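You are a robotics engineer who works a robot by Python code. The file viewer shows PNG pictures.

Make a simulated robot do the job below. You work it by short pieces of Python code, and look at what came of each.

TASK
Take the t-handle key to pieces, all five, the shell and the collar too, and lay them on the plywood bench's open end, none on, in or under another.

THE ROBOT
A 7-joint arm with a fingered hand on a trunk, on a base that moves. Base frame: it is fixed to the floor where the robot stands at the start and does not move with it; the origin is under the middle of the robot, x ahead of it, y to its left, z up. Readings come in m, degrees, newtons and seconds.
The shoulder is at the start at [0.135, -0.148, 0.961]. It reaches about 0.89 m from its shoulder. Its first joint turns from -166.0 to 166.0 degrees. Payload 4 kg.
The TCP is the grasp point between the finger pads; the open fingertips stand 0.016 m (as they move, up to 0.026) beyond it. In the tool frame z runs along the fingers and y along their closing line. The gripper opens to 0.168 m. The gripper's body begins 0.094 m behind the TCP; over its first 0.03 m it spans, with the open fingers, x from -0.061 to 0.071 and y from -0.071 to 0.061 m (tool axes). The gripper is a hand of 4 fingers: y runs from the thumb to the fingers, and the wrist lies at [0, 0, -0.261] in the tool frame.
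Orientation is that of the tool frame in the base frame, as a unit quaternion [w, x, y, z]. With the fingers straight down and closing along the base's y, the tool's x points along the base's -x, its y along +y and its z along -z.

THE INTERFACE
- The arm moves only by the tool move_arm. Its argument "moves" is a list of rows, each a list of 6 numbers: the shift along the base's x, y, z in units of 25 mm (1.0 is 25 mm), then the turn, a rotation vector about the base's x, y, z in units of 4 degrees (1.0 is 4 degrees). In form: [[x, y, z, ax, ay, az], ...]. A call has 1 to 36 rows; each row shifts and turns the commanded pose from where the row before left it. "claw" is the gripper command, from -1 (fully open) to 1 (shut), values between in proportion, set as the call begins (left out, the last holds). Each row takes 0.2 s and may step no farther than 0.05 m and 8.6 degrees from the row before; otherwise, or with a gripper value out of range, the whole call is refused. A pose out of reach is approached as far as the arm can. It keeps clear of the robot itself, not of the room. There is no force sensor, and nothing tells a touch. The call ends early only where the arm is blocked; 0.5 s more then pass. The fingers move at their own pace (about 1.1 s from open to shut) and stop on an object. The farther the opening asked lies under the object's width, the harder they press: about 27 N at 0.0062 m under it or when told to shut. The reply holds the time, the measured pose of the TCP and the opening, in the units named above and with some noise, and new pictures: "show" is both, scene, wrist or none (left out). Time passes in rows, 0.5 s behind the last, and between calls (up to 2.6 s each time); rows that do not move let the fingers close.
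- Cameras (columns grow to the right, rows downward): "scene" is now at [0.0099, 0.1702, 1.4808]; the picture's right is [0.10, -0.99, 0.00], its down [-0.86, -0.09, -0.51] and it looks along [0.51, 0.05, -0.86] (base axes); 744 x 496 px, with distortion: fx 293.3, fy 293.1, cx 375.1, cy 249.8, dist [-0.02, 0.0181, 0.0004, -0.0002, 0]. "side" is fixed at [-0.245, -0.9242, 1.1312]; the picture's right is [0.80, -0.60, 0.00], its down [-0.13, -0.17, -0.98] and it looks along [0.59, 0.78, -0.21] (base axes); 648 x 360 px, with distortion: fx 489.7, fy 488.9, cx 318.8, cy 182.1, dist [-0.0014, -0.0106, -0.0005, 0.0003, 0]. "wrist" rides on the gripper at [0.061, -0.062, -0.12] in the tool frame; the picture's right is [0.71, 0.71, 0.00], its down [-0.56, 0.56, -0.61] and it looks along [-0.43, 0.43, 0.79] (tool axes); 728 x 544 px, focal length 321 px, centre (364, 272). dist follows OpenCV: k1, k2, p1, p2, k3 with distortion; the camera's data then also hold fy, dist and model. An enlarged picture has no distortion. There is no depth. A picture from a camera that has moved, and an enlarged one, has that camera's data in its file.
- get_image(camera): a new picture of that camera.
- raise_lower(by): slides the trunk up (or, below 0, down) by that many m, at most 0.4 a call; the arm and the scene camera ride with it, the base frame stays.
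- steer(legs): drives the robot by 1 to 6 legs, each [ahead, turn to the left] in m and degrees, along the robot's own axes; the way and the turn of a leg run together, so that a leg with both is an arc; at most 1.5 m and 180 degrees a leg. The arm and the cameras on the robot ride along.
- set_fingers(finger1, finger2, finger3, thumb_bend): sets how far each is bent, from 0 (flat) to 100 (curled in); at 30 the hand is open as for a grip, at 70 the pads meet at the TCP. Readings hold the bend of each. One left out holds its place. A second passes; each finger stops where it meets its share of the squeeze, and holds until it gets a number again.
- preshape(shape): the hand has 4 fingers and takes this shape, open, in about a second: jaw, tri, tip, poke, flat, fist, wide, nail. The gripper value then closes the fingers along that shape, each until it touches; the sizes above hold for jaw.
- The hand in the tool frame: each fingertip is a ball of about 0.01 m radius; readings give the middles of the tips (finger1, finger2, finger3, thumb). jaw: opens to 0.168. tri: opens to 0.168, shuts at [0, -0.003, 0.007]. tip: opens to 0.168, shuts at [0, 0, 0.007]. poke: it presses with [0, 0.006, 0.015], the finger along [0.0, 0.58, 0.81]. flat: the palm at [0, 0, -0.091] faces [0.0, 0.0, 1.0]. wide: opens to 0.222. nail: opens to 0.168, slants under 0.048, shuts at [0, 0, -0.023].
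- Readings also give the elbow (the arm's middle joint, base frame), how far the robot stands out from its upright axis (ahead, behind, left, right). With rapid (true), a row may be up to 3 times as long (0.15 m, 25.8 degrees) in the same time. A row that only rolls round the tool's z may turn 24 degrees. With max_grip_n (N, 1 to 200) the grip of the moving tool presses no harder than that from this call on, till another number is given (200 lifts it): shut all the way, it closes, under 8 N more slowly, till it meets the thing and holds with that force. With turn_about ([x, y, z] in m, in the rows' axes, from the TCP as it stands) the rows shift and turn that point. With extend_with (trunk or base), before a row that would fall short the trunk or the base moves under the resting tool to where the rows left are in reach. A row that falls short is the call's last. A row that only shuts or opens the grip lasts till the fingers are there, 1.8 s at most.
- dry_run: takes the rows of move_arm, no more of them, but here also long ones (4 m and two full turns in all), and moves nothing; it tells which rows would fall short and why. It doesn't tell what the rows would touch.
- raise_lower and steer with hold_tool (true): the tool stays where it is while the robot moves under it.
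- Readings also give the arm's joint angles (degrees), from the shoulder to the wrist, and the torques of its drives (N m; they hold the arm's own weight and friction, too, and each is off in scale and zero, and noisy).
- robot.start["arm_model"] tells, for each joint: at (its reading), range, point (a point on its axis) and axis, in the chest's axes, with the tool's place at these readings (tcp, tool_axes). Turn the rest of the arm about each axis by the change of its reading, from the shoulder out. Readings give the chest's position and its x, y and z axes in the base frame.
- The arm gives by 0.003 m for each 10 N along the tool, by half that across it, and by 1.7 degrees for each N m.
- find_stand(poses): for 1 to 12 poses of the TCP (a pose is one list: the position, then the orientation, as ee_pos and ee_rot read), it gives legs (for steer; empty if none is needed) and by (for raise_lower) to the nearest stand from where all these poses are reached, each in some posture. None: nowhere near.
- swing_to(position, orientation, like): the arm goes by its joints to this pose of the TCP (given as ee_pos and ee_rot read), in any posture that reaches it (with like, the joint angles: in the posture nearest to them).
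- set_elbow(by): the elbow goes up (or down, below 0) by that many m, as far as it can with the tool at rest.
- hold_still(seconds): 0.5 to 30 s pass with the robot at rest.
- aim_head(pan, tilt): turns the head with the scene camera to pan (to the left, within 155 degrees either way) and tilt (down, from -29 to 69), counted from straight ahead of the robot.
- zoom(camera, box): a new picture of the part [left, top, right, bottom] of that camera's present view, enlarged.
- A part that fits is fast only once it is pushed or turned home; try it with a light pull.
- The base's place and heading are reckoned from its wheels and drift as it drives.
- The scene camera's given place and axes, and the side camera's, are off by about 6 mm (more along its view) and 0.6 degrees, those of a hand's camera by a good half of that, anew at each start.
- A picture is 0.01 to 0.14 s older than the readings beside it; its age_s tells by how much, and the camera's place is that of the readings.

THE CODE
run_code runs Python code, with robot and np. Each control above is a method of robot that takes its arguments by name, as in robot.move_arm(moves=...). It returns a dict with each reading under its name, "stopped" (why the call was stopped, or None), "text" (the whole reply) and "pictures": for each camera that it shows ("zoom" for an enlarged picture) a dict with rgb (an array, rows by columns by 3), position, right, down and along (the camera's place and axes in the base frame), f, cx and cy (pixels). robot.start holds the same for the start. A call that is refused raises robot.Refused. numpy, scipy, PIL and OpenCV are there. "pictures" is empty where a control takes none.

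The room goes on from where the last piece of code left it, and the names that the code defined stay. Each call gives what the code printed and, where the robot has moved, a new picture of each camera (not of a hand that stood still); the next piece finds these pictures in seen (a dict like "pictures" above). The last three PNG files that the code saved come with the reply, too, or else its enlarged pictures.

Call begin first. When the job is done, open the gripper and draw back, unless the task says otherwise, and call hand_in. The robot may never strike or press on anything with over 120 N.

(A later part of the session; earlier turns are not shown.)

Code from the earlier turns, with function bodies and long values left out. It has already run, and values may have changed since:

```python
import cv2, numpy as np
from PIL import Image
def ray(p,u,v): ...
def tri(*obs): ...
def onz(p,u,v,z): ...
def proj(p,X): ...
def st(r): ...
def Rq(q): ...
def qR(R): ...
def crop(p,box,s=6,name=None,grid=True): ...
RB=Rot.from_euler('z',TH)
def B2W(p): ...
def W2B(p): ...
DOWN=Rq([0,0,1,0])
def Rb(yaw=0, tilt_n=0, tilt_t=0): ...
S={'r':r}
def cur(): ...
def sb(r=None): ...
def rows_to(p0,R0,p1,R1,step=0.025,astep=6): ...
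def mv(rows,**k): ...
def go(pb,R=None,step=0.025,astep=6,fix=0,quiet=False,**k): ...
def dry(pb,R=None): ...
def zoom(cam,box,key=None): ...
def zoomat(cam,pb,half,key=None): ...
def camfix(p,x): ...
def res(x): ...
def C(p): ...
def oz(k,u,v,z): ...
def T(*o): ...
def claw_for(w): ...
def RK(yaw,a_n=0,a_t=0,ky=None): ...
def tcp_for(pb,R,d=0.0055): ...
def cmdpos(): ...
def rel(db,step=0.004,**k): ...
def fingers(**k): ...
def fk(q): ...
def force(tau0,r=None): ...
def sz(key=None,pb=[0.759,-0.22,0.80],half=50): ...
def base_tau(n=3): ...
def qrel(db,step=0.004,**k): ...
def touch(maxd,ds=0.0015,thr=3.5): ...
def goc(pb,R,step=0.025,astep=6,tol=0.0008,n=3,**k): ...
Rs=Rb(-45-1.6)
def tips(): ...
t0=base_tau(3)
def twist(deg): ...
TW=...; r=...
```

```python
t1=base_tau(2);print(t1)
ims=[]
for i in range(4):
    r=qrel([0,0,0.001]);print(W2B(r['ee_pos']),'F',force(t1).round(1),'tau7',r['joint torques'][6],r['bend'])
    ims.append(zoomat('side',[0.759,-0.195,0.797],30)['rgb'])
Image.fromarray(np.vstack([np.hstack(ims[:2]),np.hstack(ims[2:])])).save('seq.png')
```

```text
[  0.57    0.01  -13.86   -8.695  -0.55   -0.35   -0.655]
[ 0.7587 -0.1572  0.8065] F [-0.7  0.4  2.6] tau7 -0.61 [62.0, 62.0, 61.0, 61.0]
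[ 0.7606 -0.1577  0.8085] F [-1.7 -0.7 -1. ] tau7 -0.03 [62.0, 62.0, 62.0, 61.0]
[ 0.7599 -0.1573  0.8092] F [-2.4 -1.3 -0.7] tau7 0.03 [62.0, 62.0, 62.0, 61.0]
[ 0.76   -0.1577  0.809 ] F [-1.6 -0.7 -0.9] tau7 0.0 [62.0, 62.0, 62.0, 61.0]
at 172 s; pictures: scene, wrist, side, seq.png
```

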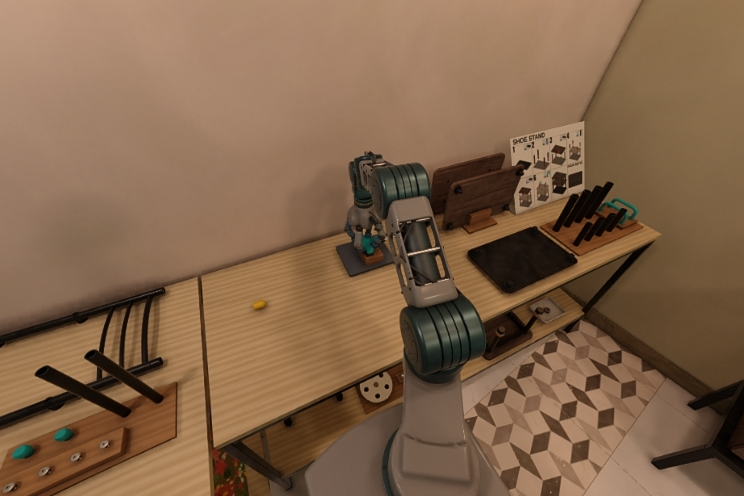

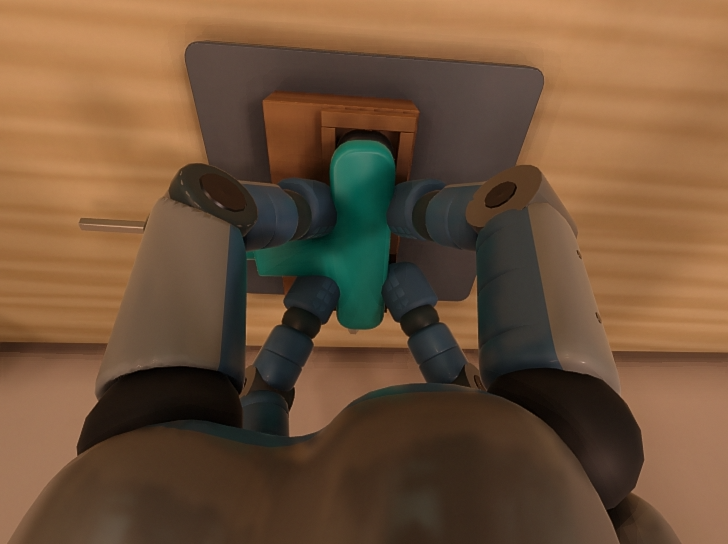

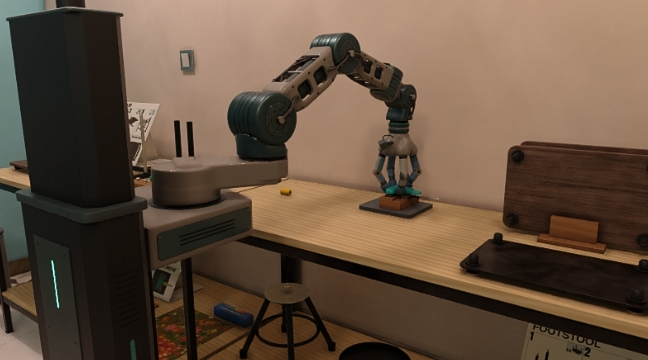

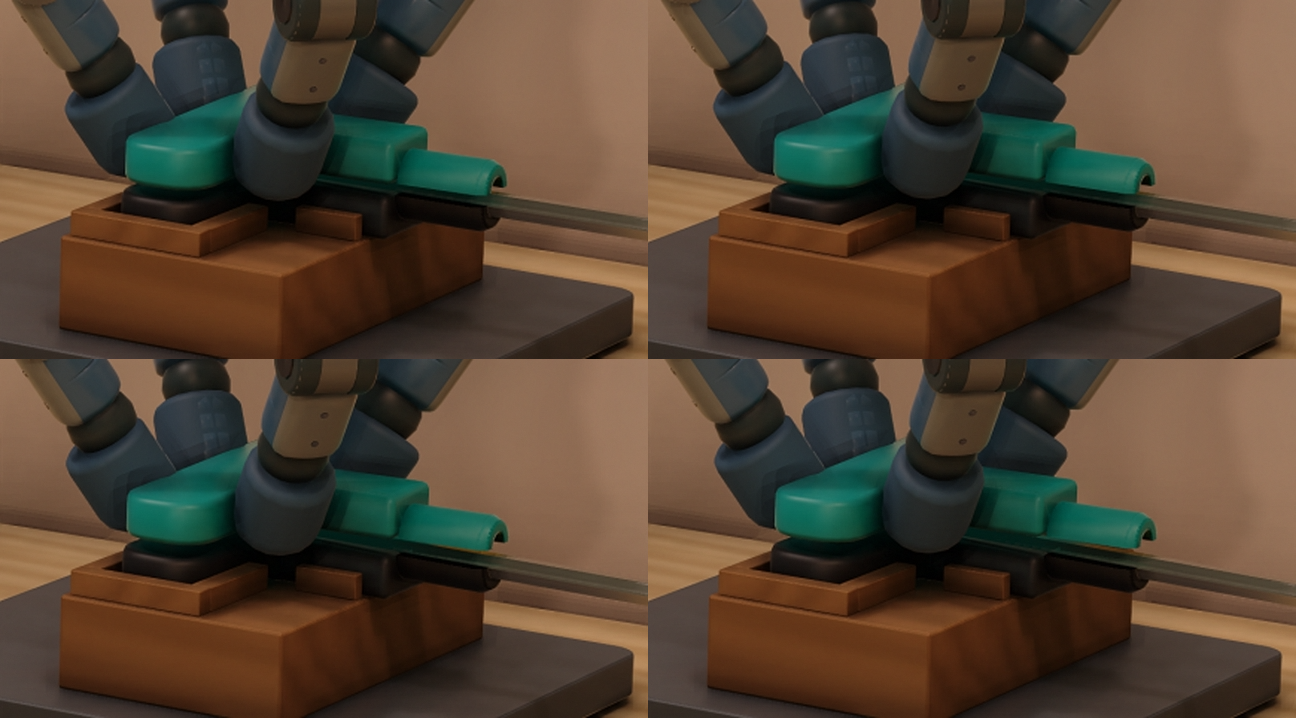

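```python
twist(-1.5)
rel([0,0,0.006],step=0.0015)
zoomat('side',[0.759,-0.195,0.797],30)
rel([0,0,0.02],step=0.003)
zoomat('side',[0.759,-0.195,0.805],35)
zoomat('scene',[0.76,-0.19,0.79],35,'sc')
```

```text
yaw -44.22 tau7 -0.12 F [ 0.8  0.3 -1.7] [ 0.76   -0.1578  0.8091] [62.0, 62.0, 62.0, 61.0] None
t 173.7 B [ 0.7602 -0.1582  0.8164] rv [  0.3   0.3 -44.2] w 0.0393 stop None
   q [33.2, -25.1, 50.6, 67.3, -0.9, 62.4, -53.1] tau [0.27, 0.35, -13.11, -7.89, -0.22, 0.21, 0.04] bend [62.0, 62.0, 62.0, 61.0] chestz 1.0411
t 175.6 B [ 0.7607 -0.1586  0.8356] rv [  0.3   0.4 -44.2] w 0.0393 stop None
   q [32.9, -24.6, 48.7, 66.6, -1.0, 65.0, -53.3] tau [0.51, 0.48, -12.79, -8.3, -0.15, 0.15, 0.02] bend [62.0, 62.0, 62.0, 61.0] chestz 1.0411
at 176 s; pictures: scene, wrist, side, 300_zoom.png, 303_zoom.png, 305_zoom.png
```

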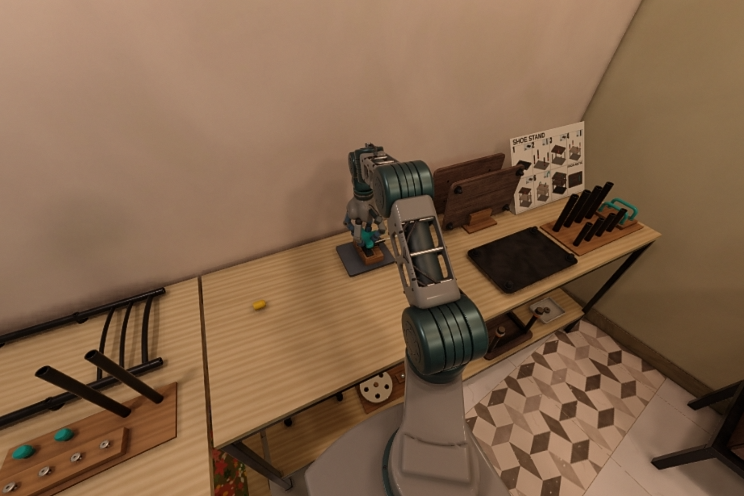

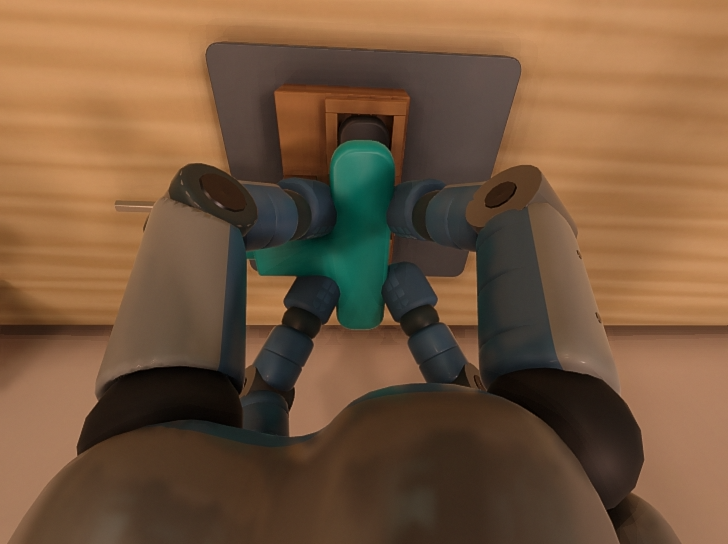

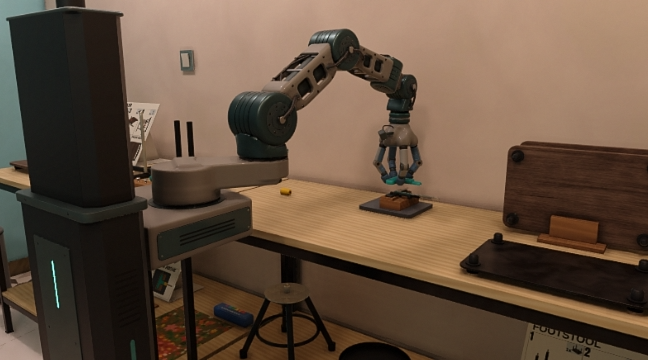

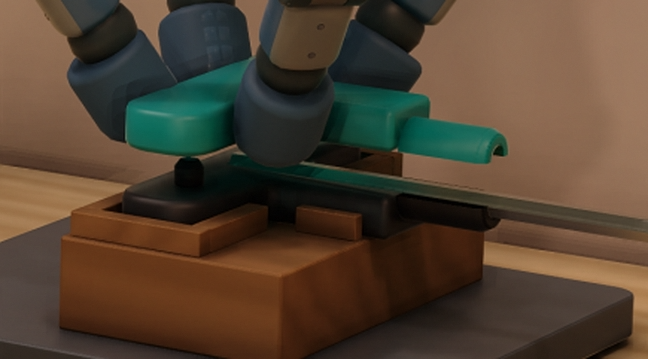

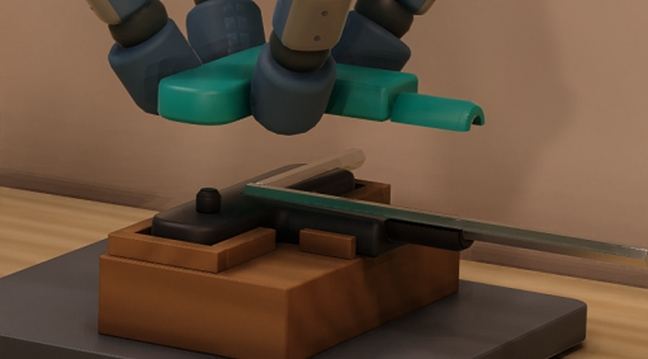

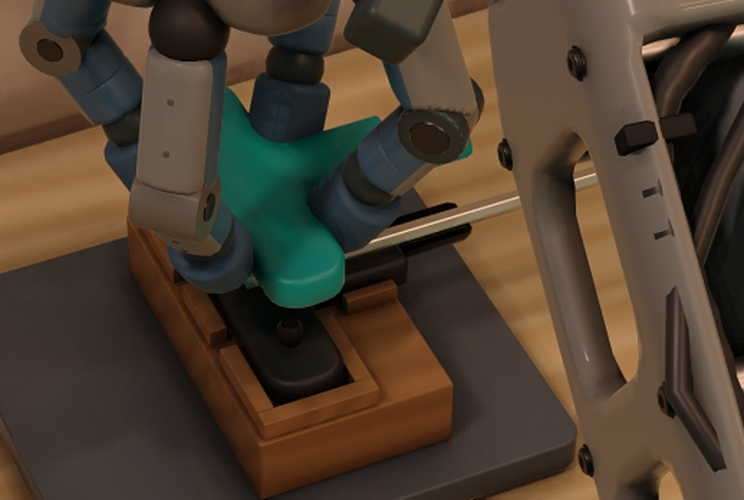

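```python
rel([0,0,0.03],step=0.01)
r=go([0.735,0.09,0.85],Rb(-45),step=0.02)
r=goc([0.735,0.09,0.766],Rb(-45),step=0.012,tol=0.002)
print(touch(0.012,thr=2.5))
zoomat('side',W2B(cur()[0]),40)
robot.aim_head(pan=-15,tilt=48)
zoomat('scene',[0.76,-0.20,0.79],35,'sc')
```

```text
t 176.7 B [ 0.7592 -0.1577  0.8667] rv [  0.3   0.3 -44.2] w 0.0393 stop None
   q [32.3, -23.9, 45.9, 65.3, -1.1, 69.0, -53.2] tau [0.33, 0.52, -12.6, -8.23, -0.08, 0.18, -0.02] bend [62.0, 62.0, 62.0, 61.0] chestz 1.0411
t 179.8 B [0.736  0.0923 0.8502] rv [ -0.   -0.3 -44.9] w 0.0394 stop None
   q [18.2, -36.2, 40.6, 77.6, 0.3, 61.5, -27.5] tau [0.89, 0.44, -12.19, -7.62, -0.2, 0.03, 0.07] bend [62.0, 62.0, 62.0, 61.0] chestz 1.0398
t 181.9 B [0.7358 0.0885 0.7667] rv [  0.1   0.1 -45.1] w 0.0399 stop None
   q [18.3, -35.7, 49.8, 79.7, -0.2, 50.6, -27.4] tau [0.98, 0.19, -12.64, -6.72, -0.01, -0.02, -0.03] bend [62.0, 62.0, 62.0, 61.0] chestz 1.0398
   z 0.7640 F [ 0.8  0.3 -0.3]
   z 0.7630 F [ 0.3  0.1 -0.3]
   z 0.7605 F [-0.1 -0.   0.3]
   z 0.7616 F [ 0.3 -0.  -0. ]
   z 0.7570 F [ 0.3 -0.  -0.5]
   z 0.7566 F [ 0.6  0.1 -0.9]
   z 0.7564 F [ 1.2  0.7 -4.6]
True
at 189 s; pictures: scene, wrist, side, 320_zoom.png, 323_zoom.png
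```

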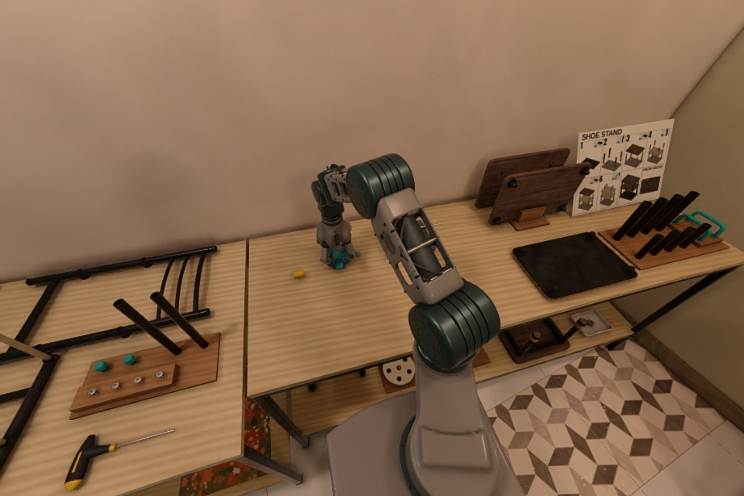

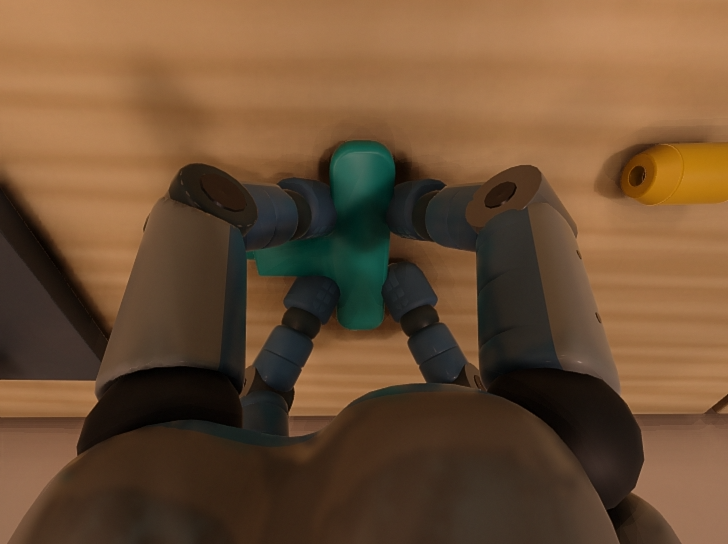

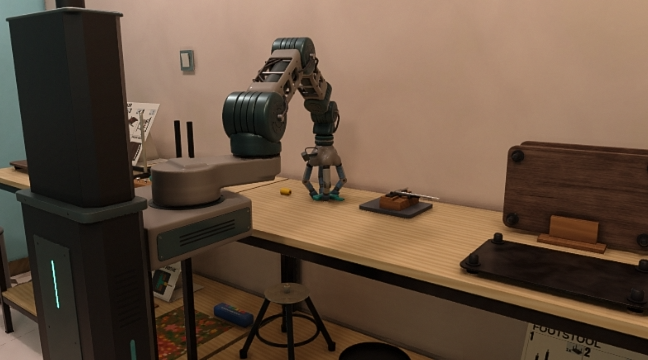

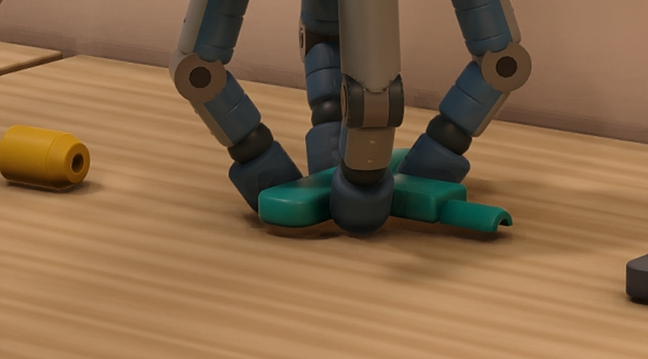

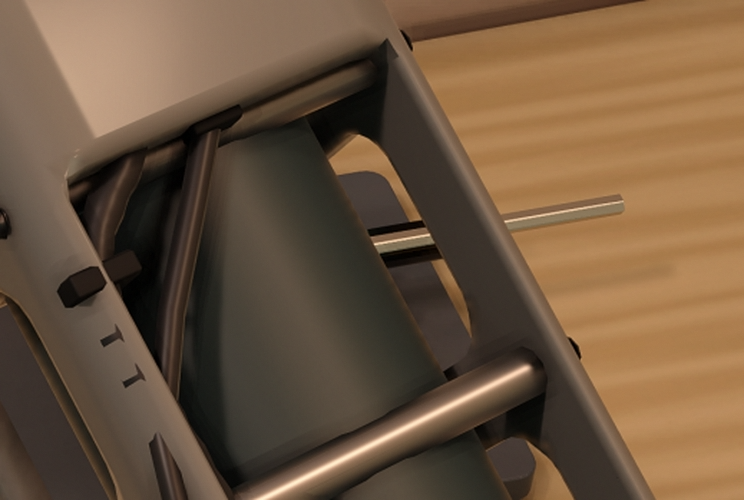

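```python
rel([0,0,0.003])
r=mv([[0]*6]*3,claw=claw_for(0.052));sb()
r=mv([[0]*6]*3,claw=claw_for(0.08));sb()
rel([0,0,0.05],step=0.01)
zoomat('side',[0.735,0.08,0.76],40)
rel([0,0,0.05],step=0.02,claw=-1)
r=go([0.76,-0.19,0.85],Rb(-45),step=0.03)
zoomat('wrist',[0.76,-0.20,0.79],150,'w14')
r=go([0.765,-0.2,0.84],Rb(-135),astep=8)
zoomat('wrist',[0.77,-0.19,0.79],150,'w15')
```

```text
t 190.0 B [0.735  0.0883 0.7583] rv [  0.1  -0.  -45.1] w 0.0396 stop None
   q [18.2, -35.5, 50.8, 79.6, -0.2, 49.6, -27.5] tau [1.1, 0.3, -12.71, -6.72, -0.24, 0.08, 0.08] bend [62.0, 62.0, 62.0, 61.0] chestz 1.0398
t 191.3 B [0.7351 0.0883 0.7586] rv [  0.1  -0.  -45.1] w 0.0542 stop None
   q [18.2, -35.5, 50.8, 79.6, -0.2, 49.6, -27.5] tau [0.69, 0.28, -12.16, -6.81, -0.09, 0.1, 0.01] bend [58.0, 58.0, 58.0, 57.0] chestz 1.0398
t 192.5 B [0.7351 0.0883 0.7585] rv [  0.1  -0.  -45.1] w 0.0805 stop None
   q [18.2, -35.5, 50.8, 79.6, -0.2, 49.6, -27.5] tau [0.61, 0.16, -12.37, -6.69, -0.13, 0.1, 0.04] bend [51.0, 51.0, 51.0, 51.0] chestz 1.0398
t 193.9 B [0.7351 0.0876 0.8087] rv [  0.1  -0.  -45.1] w 0.0805 stop None
   q [18.0, -35.2, 44.6, 79.9, -0.2, 55.5, -27.5] tau [0.71, 0.52, -11.69, -7.64, -0.15, 0.25, 0.02] bend [51.0, 51.0, 51.0, 51.0] chestz 1.0398
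t 195.0 B [0.7365 0.0883 0.8576] rv [  0.1  -0.  -45.1] w 0.167 stop None
   q [19.3, -37.1, 40.7, 76.2, -0.3, 63.1, -27.0] tau [0.52, 0.68, -11.51, -7.67, -0.12, 0.21, 0.03] bend [30.0, 30.0, 30.0, 29.0] chestz 1.0411
t 197.4 B [ 0.7573 -0.1912  0.8487] rv [ -0.3   0.3 -44.9] w 0.1671 stop None
   q [33.0, -21.3, 48.3, 64.6, 0.4, 67.4, -57.1] tau [1.17, 0.08, -12.84, -7.56, 0.03, 0.04, 0.01] bend [30.0, 30.0, 30.0, 29.0] chestz 1.0411
t 200.3 B [ 0.7663 -0.1985  0.8425] rv [  -0.    -0.3 -135.4] w 0.1671 stop None
   q [24.2, -9.2, 49.5, 64.1, 0.6, 66.3, 29.9] tau [0.8, -0.23, -13.03, -7.53, -0.26, -0.06, -0.01] bend [30.0, 30.0, 30.0, 29.0] chestz 1.0413
at 200 s; pictures: scene, wrist, side, 330_zoom.png, 334_zoom.png, 337_zoom.png
```

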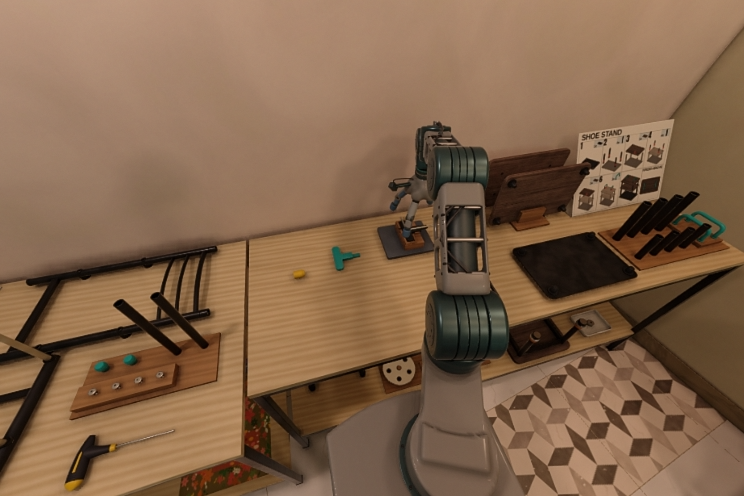

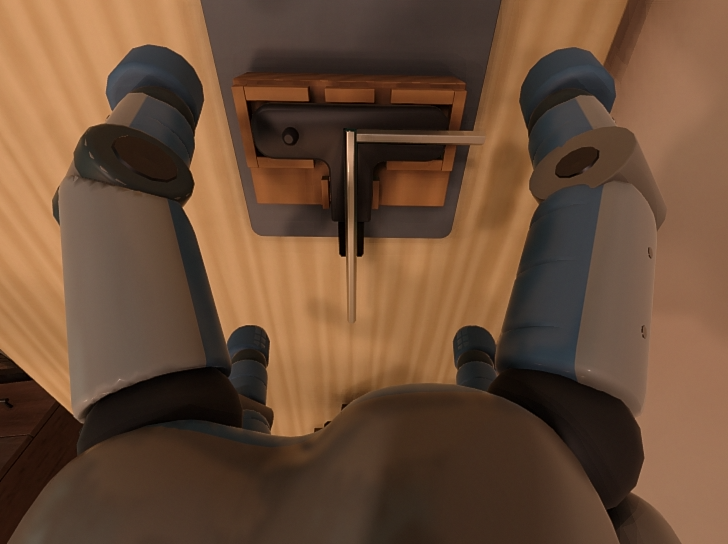

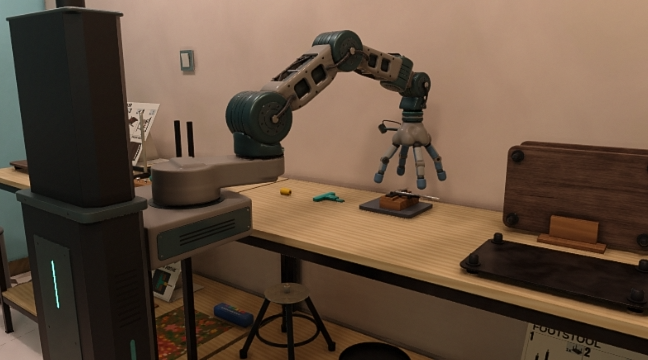

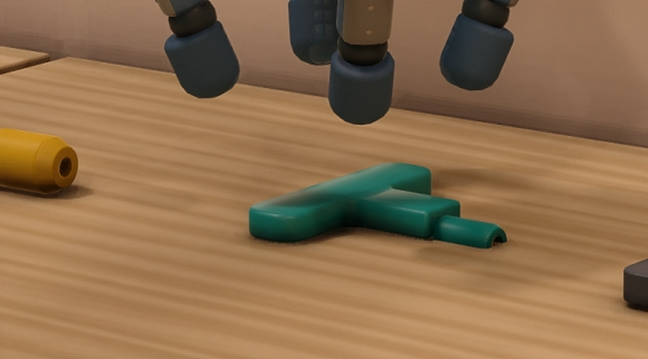

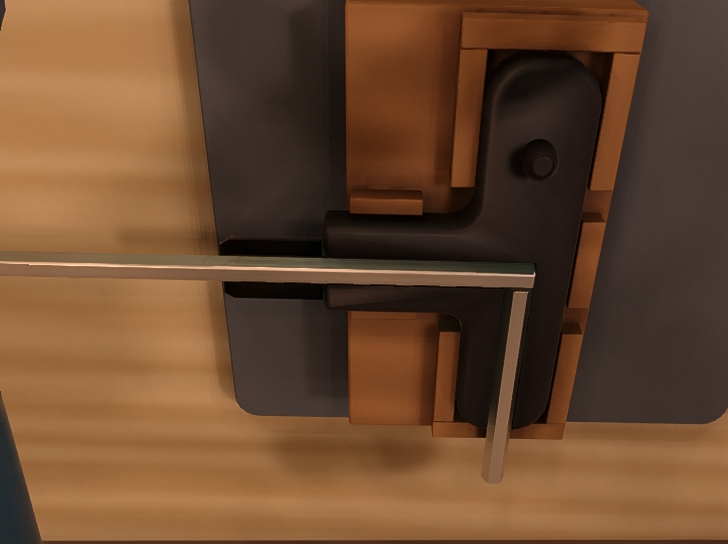

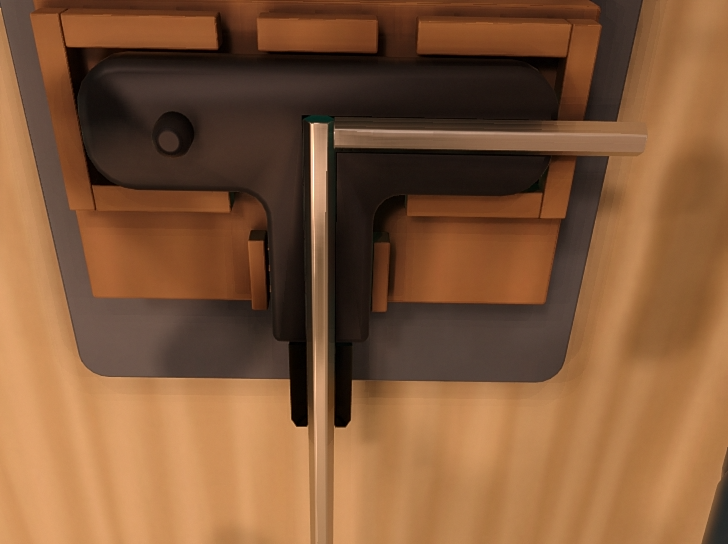

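```python
zoomat('wrist',[0.75,-0.16,0.792],60,'w16')
zoomat('side',[0.759,-0.21,0.79],40,'s16')
print('blade inner',T(('w14',535,277),('w15',320,120)))
print('bit outer',T(('w14',492,478),('w15',645,138)))
print('bit inner',T(('w14',519,291),('w15',335,137)))
print('peg top',T(('w14',541,165),('w15',170,141)))
print('spigot end',T(('w14',222,297),('w15',350,426)),T(('w14',222,245),('w15',293,426)))
for n,k,u,v in [('blade','w15',321,540),('blade','w15',321,420),('blade','w15',320,200),('blade','w14',10,263),('blade','w14',220,267),('bit','w15',560,138),('bit','w15',400,136),('w','w15',309,480),('w','w15',333,480),('w','w15',600,122),('w','w15',600,155)]: print(n,oz(k,u,v,0.7915))
```

```text
blade inner (array([ 0.7612, -0.1567,  0.7919]), array([0.0005, 0.0005]))
bit outer (array([ 0.8292, -0.1613,  0.7899]), array([0.0001, 0.0001]))
bit inner (array([ 0.7644, -0.1601,  0.7926]), array([0.0001, 0.0001]))
peg top (array([ 0.7313, -0.1594,  0.797 ]), array([0.0002, 0.0002]))
spigot end (array([ 0.7674, -0.235 ,  0.7901]), array([0.0002, 0.0002])) (array([ 0.7523, -0.2328,  0.7927]), array([0., 0.]))
blade [ 0.7585 -0.2753  0.7915]
blade [ 0.7596 -0.2318  0.7915]
blade [ 0.761  -0.1735  0.7915]
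blade [ 0.7577 -0.2856  0.7915]
blade [ 0.7586 -0.2342  0.7915]
bit [ 0.8111 -0.1608  0.7915]
bit [ 0.7779 -0.1603  0.7915]
w [ 0.7557 -0.2522  0.7915]
w [ 0.7625 -0.2522  0.7915]
w [ 0.8188 -0.1577  0.7915]
w [ 0.8201 -0.1643  0.7915]
at 200 s; pictures: 340_zoom.png, 342_zoom.png
```

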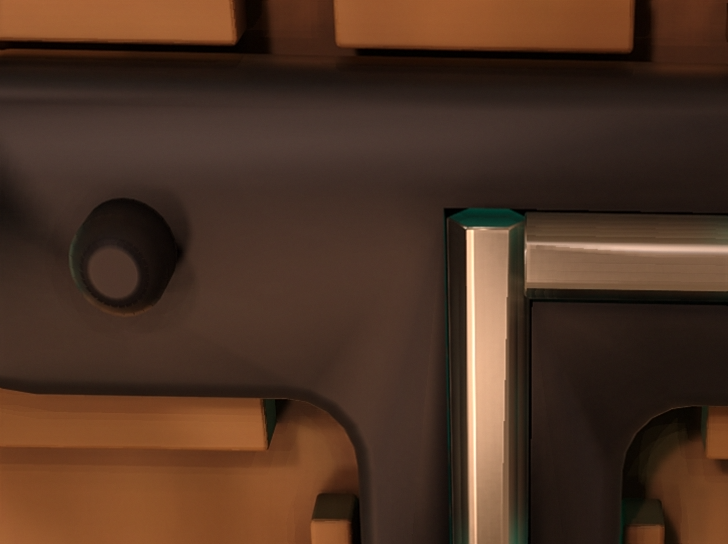

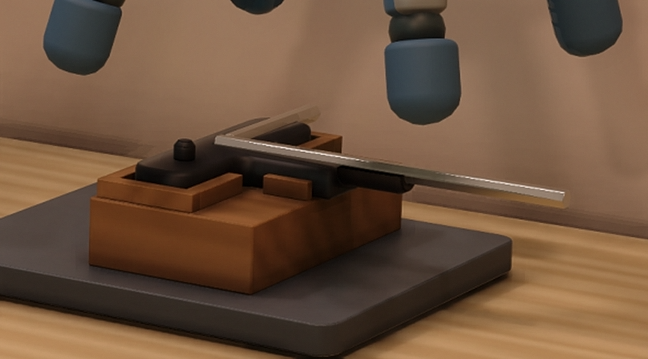

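```python
r=go([0.7586,-0.24,0.85],Rs,astep=8,claw=claw_for(0.04))
r=goc([0.7586,-0.261,0.825],Rs,step=0.012)
zoomat('wrist',[0.758,-0.255,0.79],130,'w17')
r=goc([0.7586,-0.261,0.7962],Rs,step=0.006);print(tips())
zoomat('side',[0.759,-0.25,0.795],35,'s17')
zoomat('wrist',[0.758,-0.255,0.79],130,'w18')
```

```text
t 203.0 B [ 0.7603 -0.2388  0.8482] rv [  0.1   0.2 -46.1] w 0.0406 stop None
   q [34.1, -17.3, 52.5, 57.1, -0.6, 70.5, -60.2] tau [1.23, 0.4, -13.45, -7.48, 0.05, 0.18, -0.02] bend [61.0, 61.0, 61.0, 60.0] chestz 1.0413
t 205.5 B [ 0.758  -0.2621  0.8249] rv [  0.1  -0.2 -46.7] w 0.0407 stop None
   q [34.7, -15.9, 56.1, 55.4, -0.1, 68.5, -62.1] tau [0.71, 0.47, -13.34, -7.75, -0.03, 0.06, 0.02] bend [61.0, 61.0, 61.0, 60.0] chestz 1.0413
t 207.6 B [ 0.7585 -0.2609  0.7957] rv [ -0.1   0.2 -46.2] w 0.0407 stop None
   q [36.1, -17.8, 59.9, 54.6, 0.0, 65.9, -62.2] tau [0.53, 0.42, -13.75, -7.28, -0.17, 0.08, 0.06] bend [61.0, 61.0, 61.0, 60.0] chestz 1.0412
[[ 0.7384 -0.2402  0.7891]
 [ 0.7795 -0.2407  0.7893]
 [ 0.7789 -0.2821  0.7903]
 [ 0.7376 -0.2809  0.7895]]
at 208 s; pictures: scene, wrist, side, 349_zoom.png, 353_zoom.png, 355_zoom.png
```

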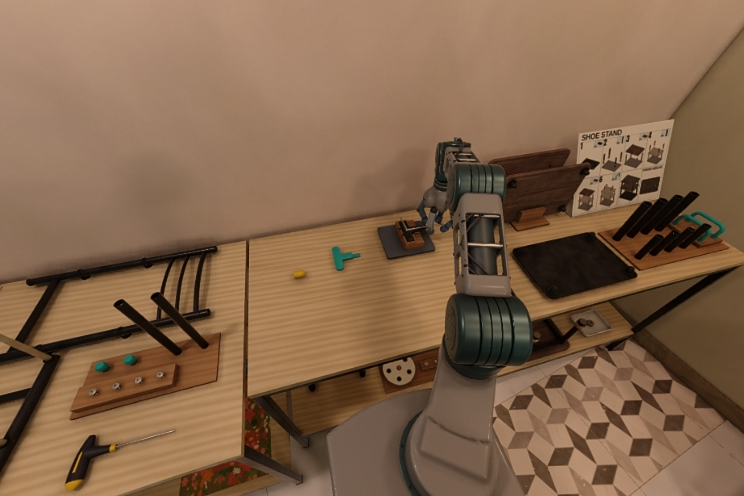

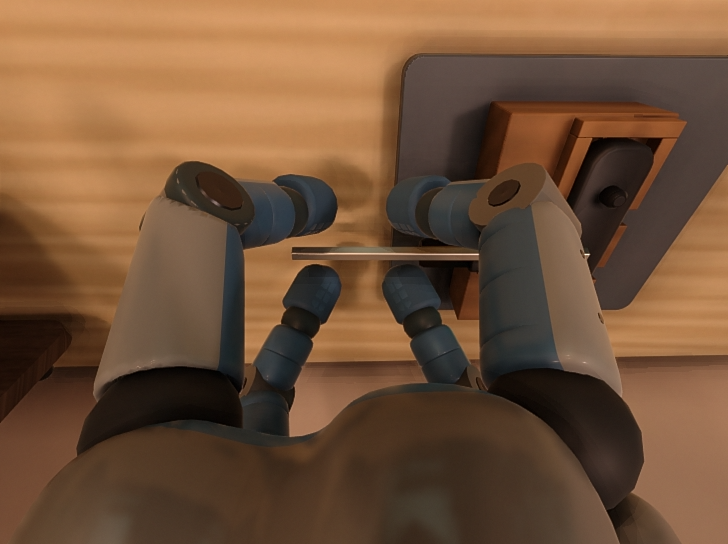

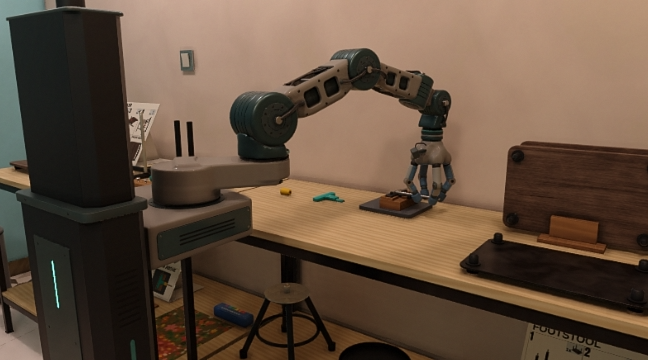

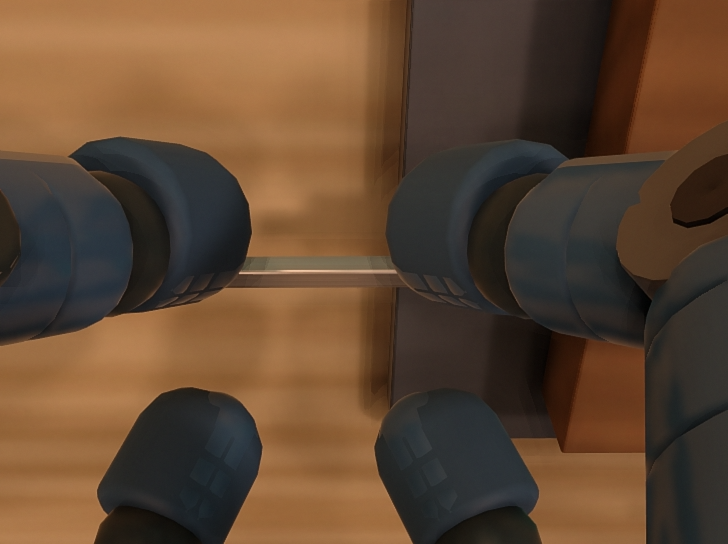

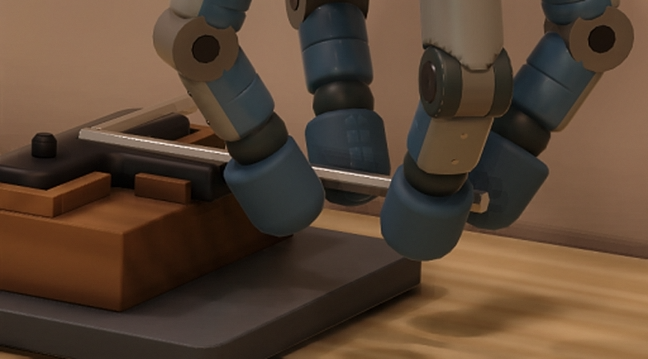

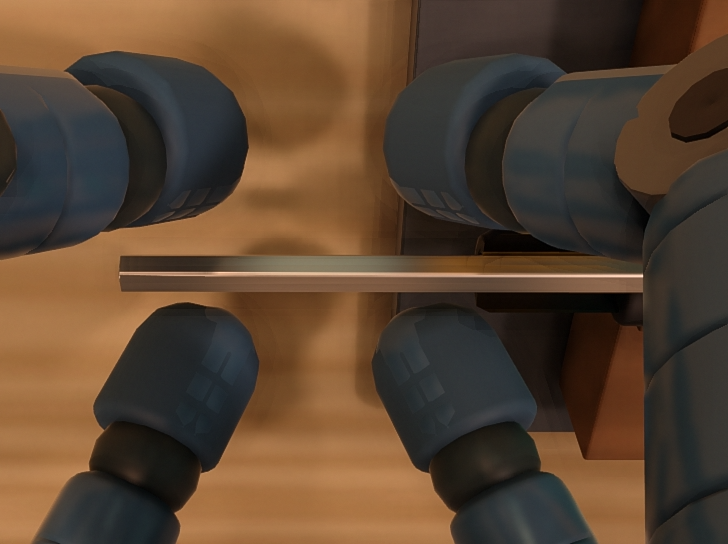

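```python
print(oz('w17',320,272,0.7912),oz('w18',320,274,0.7912),oz('w18',120,274,0.7912))
rel([0,0,0.001])
r=mv([[0]*6]*5,claw=1,max_grip_n=7);sb();print(tips())
zoomat('side',[0.759,-0.23,0.795],40,'s17')
t0=base_tau(2)
rel([0,0,0.005],step=0.0015);print(force(t0).round(1));print(tips())
zoomat('side',[0.759,-0.23,0.795],40,'s17')
zoomat('wrist',[0.758,-0.255,0.79],130,'w18')
```

```text
[ 0.7577 -0.2628  0.7912] [ 0.7579 -0.2617  0.7912] [ 0.7573 -0.2949  0.7912]
t 208.1 B [ 0.7587 -0.2621  0.7965] rv [ -0.1   0.2 -46.2] w 0.0407 stop None
   q [36.0, -17.7, 59.8, 54.5, 0.0, 66.1, -62.2] tau [0.34, 0.56, -13.71, -7.79, -0.17, 0.2, 0.02] bend [61.0, 61.0, 61.0, 60.0] chestz 1.0412
t 210.6 B [ 0.7587 -0.2622  0.7964] rv [ -0.1   0.2 -46.2] w 0.0014 stop None
   q [36.0, -17.7, 59.8, 54.4, 0.0, 66.1, -62.2] tau [0.63, 0.02, -13.69, -7.72, -0.25, 0.05, 0.05] bend [67.0, 67.0, 69.0, 70.0] chestz 1.0412
[[ 0.7479 -0.2505  0.7902]
 [ 0.7703 -0.2509  0.7892]
 [ 0.7663 -0.27    0.7885]
 [ 0.7514 -0.2689  0.7883]]
t 213.2 B [ 0.7594 -0.262   0.8016] rv [ -0.1   0.2 -46.2] w 0.0 stop None
   q [35.9, -17.6, 59.3, 54.3, 0.0, 66.8, -62.2] tau [0.69, 0.39, -13.62, -7.69, -0.04, 0.16, 0.01] bend [68.0, 69.0, 69.0, 70.0] chestz 1.0412
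[-0.2 -0.1  0.1]
[[ 0.751  -0.2527  0.794 ]
 [ 0.7675 -0.2546  0.7939]
 [ 0.7669 -0.27    0.795 ]
 [ 0.7526 -0.2683  0.7954]]
at 213 s; pictures: scene, wrist, side, 360_zoom.png, 365_zoom.png, 367_zoom.png
```

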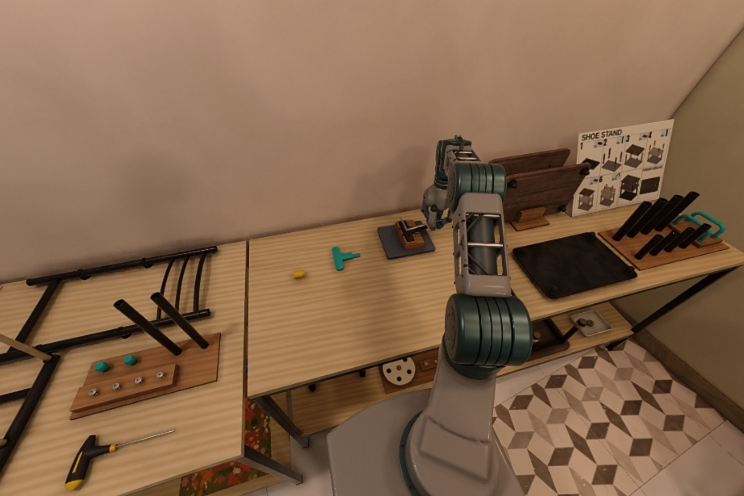

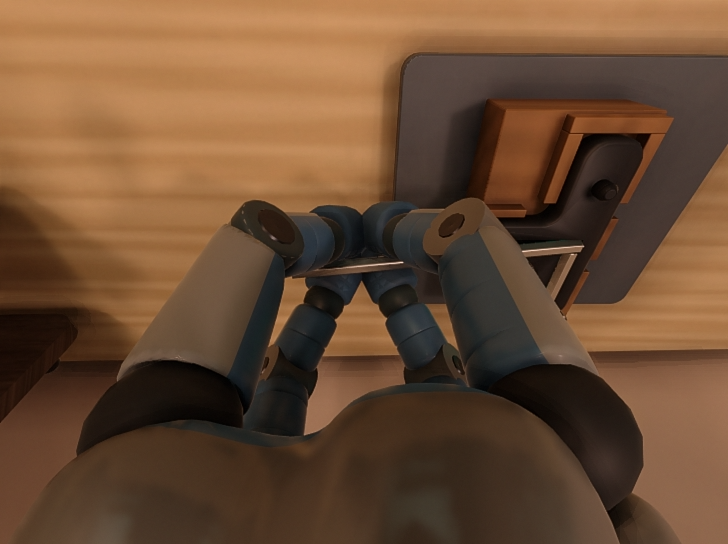

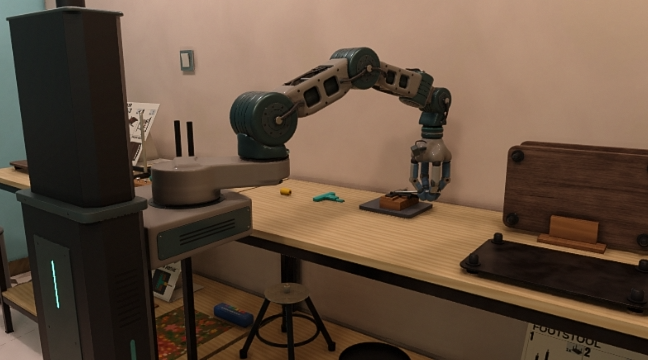

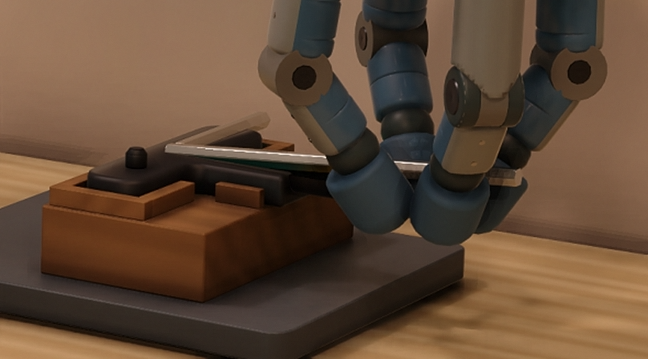

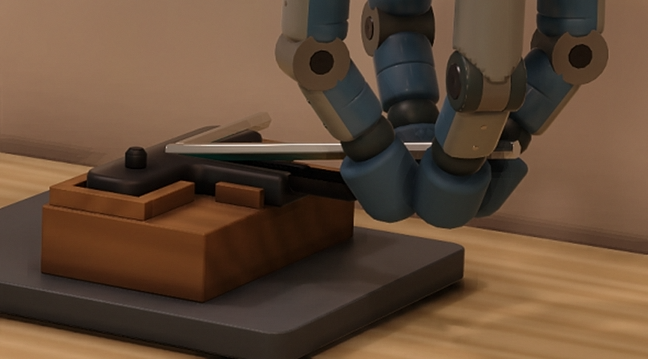

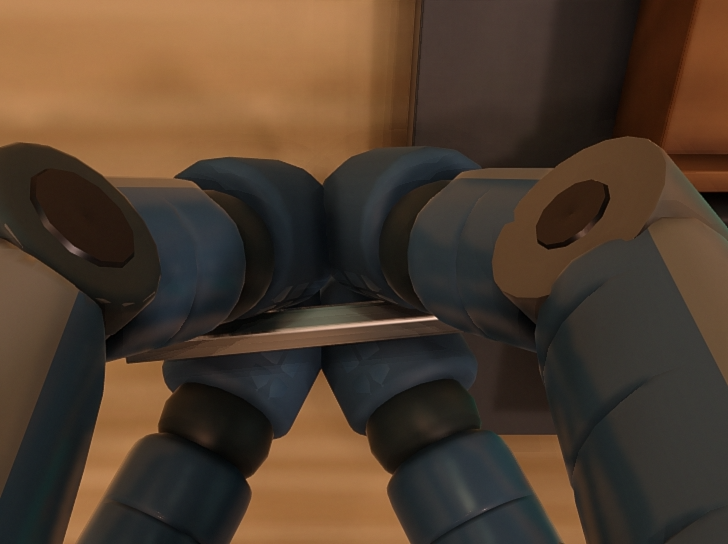

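```python
rel([-0.0008,0,-0.012],step=0.002)
zoomat('side',[0.759,-0.23,0.795],40,'s17')
rel([0,0,-0.005],step=0.002)
r=mv([[0]*6]*4,claw=claw_for(0.03));sb();print(tips())
zoomat('side',[0.759,-0.23,0.795],40,'s17')
zoomat('wrist',[0.758,-0.255,0.79],130,'w18')
```

```text
t 215.1 B [ 0.7584 -0.2611  0.7904] rv [ -0.1   0.5 -46.2] w 0.0 stop None
   q [35.9, -17.6, 60.5, 54.8, 0.0, 65.2, -62.2] tau [0.61, 0.15, -13.8, -7.59, -0.1, 0.04, 0.03] bend [69.0, 69.0, 69.0, 70.0] chestz 1.0412
t 216.1 B [ 0.7575 -0.2612  0.7838] rv [ -0.1   0.4 -46.1] w 0.0 stop None
   q [35.9, -17.6, 60.9, 55.0, 0.0, 64.5, -62.2] tau [0.75, 0.19, -13.66, -7.22, -0.03, 0.01, 0.01] bend [69.0, 69.0, 70.0, 70.0] chestz 1.0412
t 217.7 B [ 0.7575 -0.2613  0.7838] rv [ -0.1   0.4 -46.1] w 0.0309 stop None
   q [35.9, -17.6, 60.9, 55.0, 0.0, 64.5, -62.2] tau [0.66, 0.07, -13.7, -7.53, -0.06, 0.09, 0.02] bend [63.0, 63.0, 63.0, 62.0] chestz 1.0412
[[ 0.7401 -0.2434  0.777 ]
 [ 0.7742 -0.2449  0.7777]
 [ 0.7739 -0.2789  0.7773]
 [ 0.7399 -0.2777  0.7773]]
at 218 s; pictures: scene, wrist, side, 371_zoom.png, 375_zoom.png, 377_zoom.png
```

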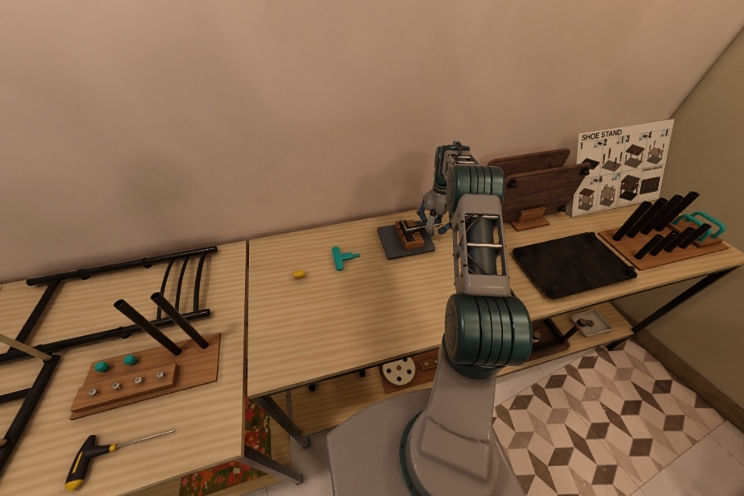

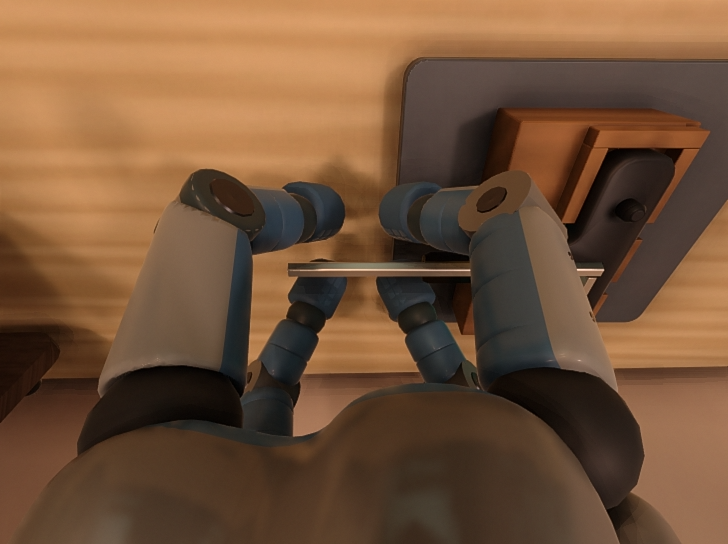

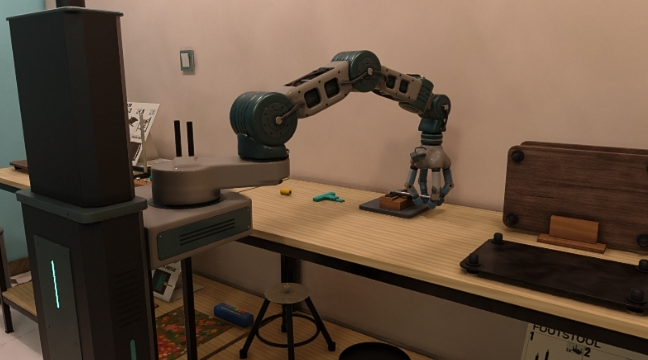

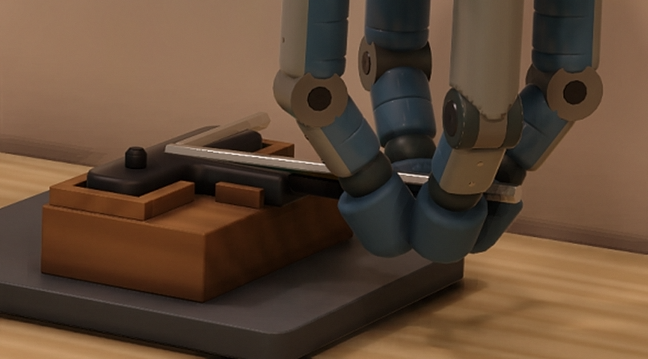

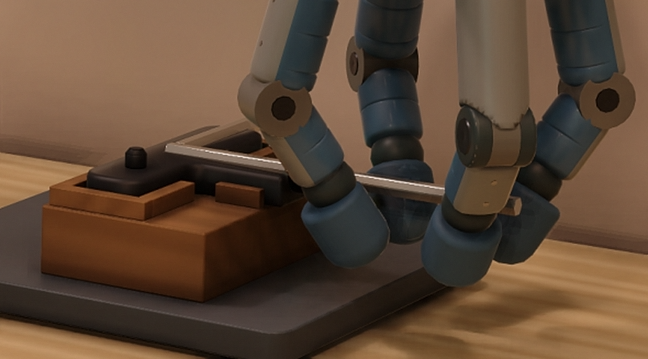

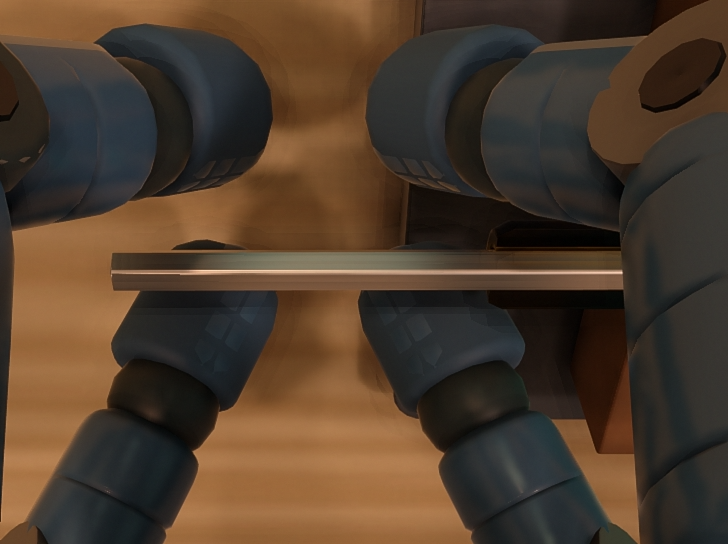

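```python
r=mv([[0]*6]*2,claw=claw_for(0.045))
rel([0,0,0.065],step=0.012)
Rl=RK(-90,6,0)
r=go([0.758,-0.246,0.85],Rl,astep=8)
r=robot.preshape(shape='tip');S['r']=r
r=mv([[0]*6]*3,claw=claw_for(0.022));sb();print(r['fingertips'])
pl=tcp_for([0.758,-0.2465,0.792],Rl,0.0068)
r=goc(pl+[0,0,0.025],Rl,step=0.01)
r=goc(pl,Rl,step=0.006,tol=0.0007,n=4);print(pl,tips())
zoomat('side',[0.759,-0.24,0.795],35,'s17')
zoomat('wrist',[0.758,-0.246,0.79],110,'w18')
```

```text
t 220.2 B [ 0.7584 -0.2595  0.8485] rv [ -0.1   0.4 -46.1] w 0.0457 stop None
   q [35.0, -16.4, 54.8, 53.1, 0.0, 72.5, -62.5] tau [0.3, 0.25, -13.11, -8.22, -0.05, 0.24, 0.01] bend [59.0, 59.0, 59.0, 59.0] chestz 1.0412
t 221.9 B [ 0.7568 -0.2477  0.8505] rv [  4.3   4.7 -91.7] w 0.0457 stop None
   q [27.0, -1.9, 55.4, 52.1, -19.1, 74.2, -5.0] tau [0.73, 0.64, -13.34, -8.03, -0.38, 0.26, 0.09] bend [59.0, 59.0, 59.0, 59.0] chestz 1.0412
t 225.7 B [ 0.7568 -0.2476  0.8508] rv [  4.4   4.8 -91.4] w 0.0227 stop None
   q [27.1, -1.9, 55.5, 52.1, -19.3, 74.2, -5.1] tau [0.79, 0.26, -13.26, -7.73, -0.31, 0.1, 0.01] bend [4.0, 65.0, 4.0, 65.0] chestz 1.0412
[[0.1238, 0.0002, -0.0132], [-0.0003, 0.0205, 0.0061], [-0.1242, 0.0, -0.0126], [-0.0004, -0.021, 0.008]]
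t 228.4 B [ 0.7586 -0.2481  0.8252] rv [  4.8   5.  -91.5] w 0.0232 stop None
   q [27.3, -2.0, 58.2, 52.3, -18.0, 71.3, -6.6] tau [0.34, -0.22, -13.71, -7.29, -0.21, -0.02, 0.04] bend [4.0, 65.0, 4.0, 64.0] chestz 1.0412
t 230.3 B [ 0.7577 -0.2473  0.7988] rv [  4.8   4.4 -91.6] w 0.0232 stop None
   q [27.6, -3.4, 58.8, 56.1, -13.5, 66.5, -10.3] tau [1.0, -0.12, -13.39, -7.32, -0.21, 0.01, -0.03] bend [4.0, 65.0, 4.0, 64.0] chestz 1.0412
[ 0.758  -0.2472  0.7988] [[ 0.7613 -0.1255  0.8244]
 [ 0.7782 -0.2476  0.7928]
 [ 0.7541 -0.3721  0.7988]
 [ 0.7367 -0.2464  0.7922]]
at 230 s; pictures: scene, wrist, side, 391_zoom.png, 393_zoom.png
```

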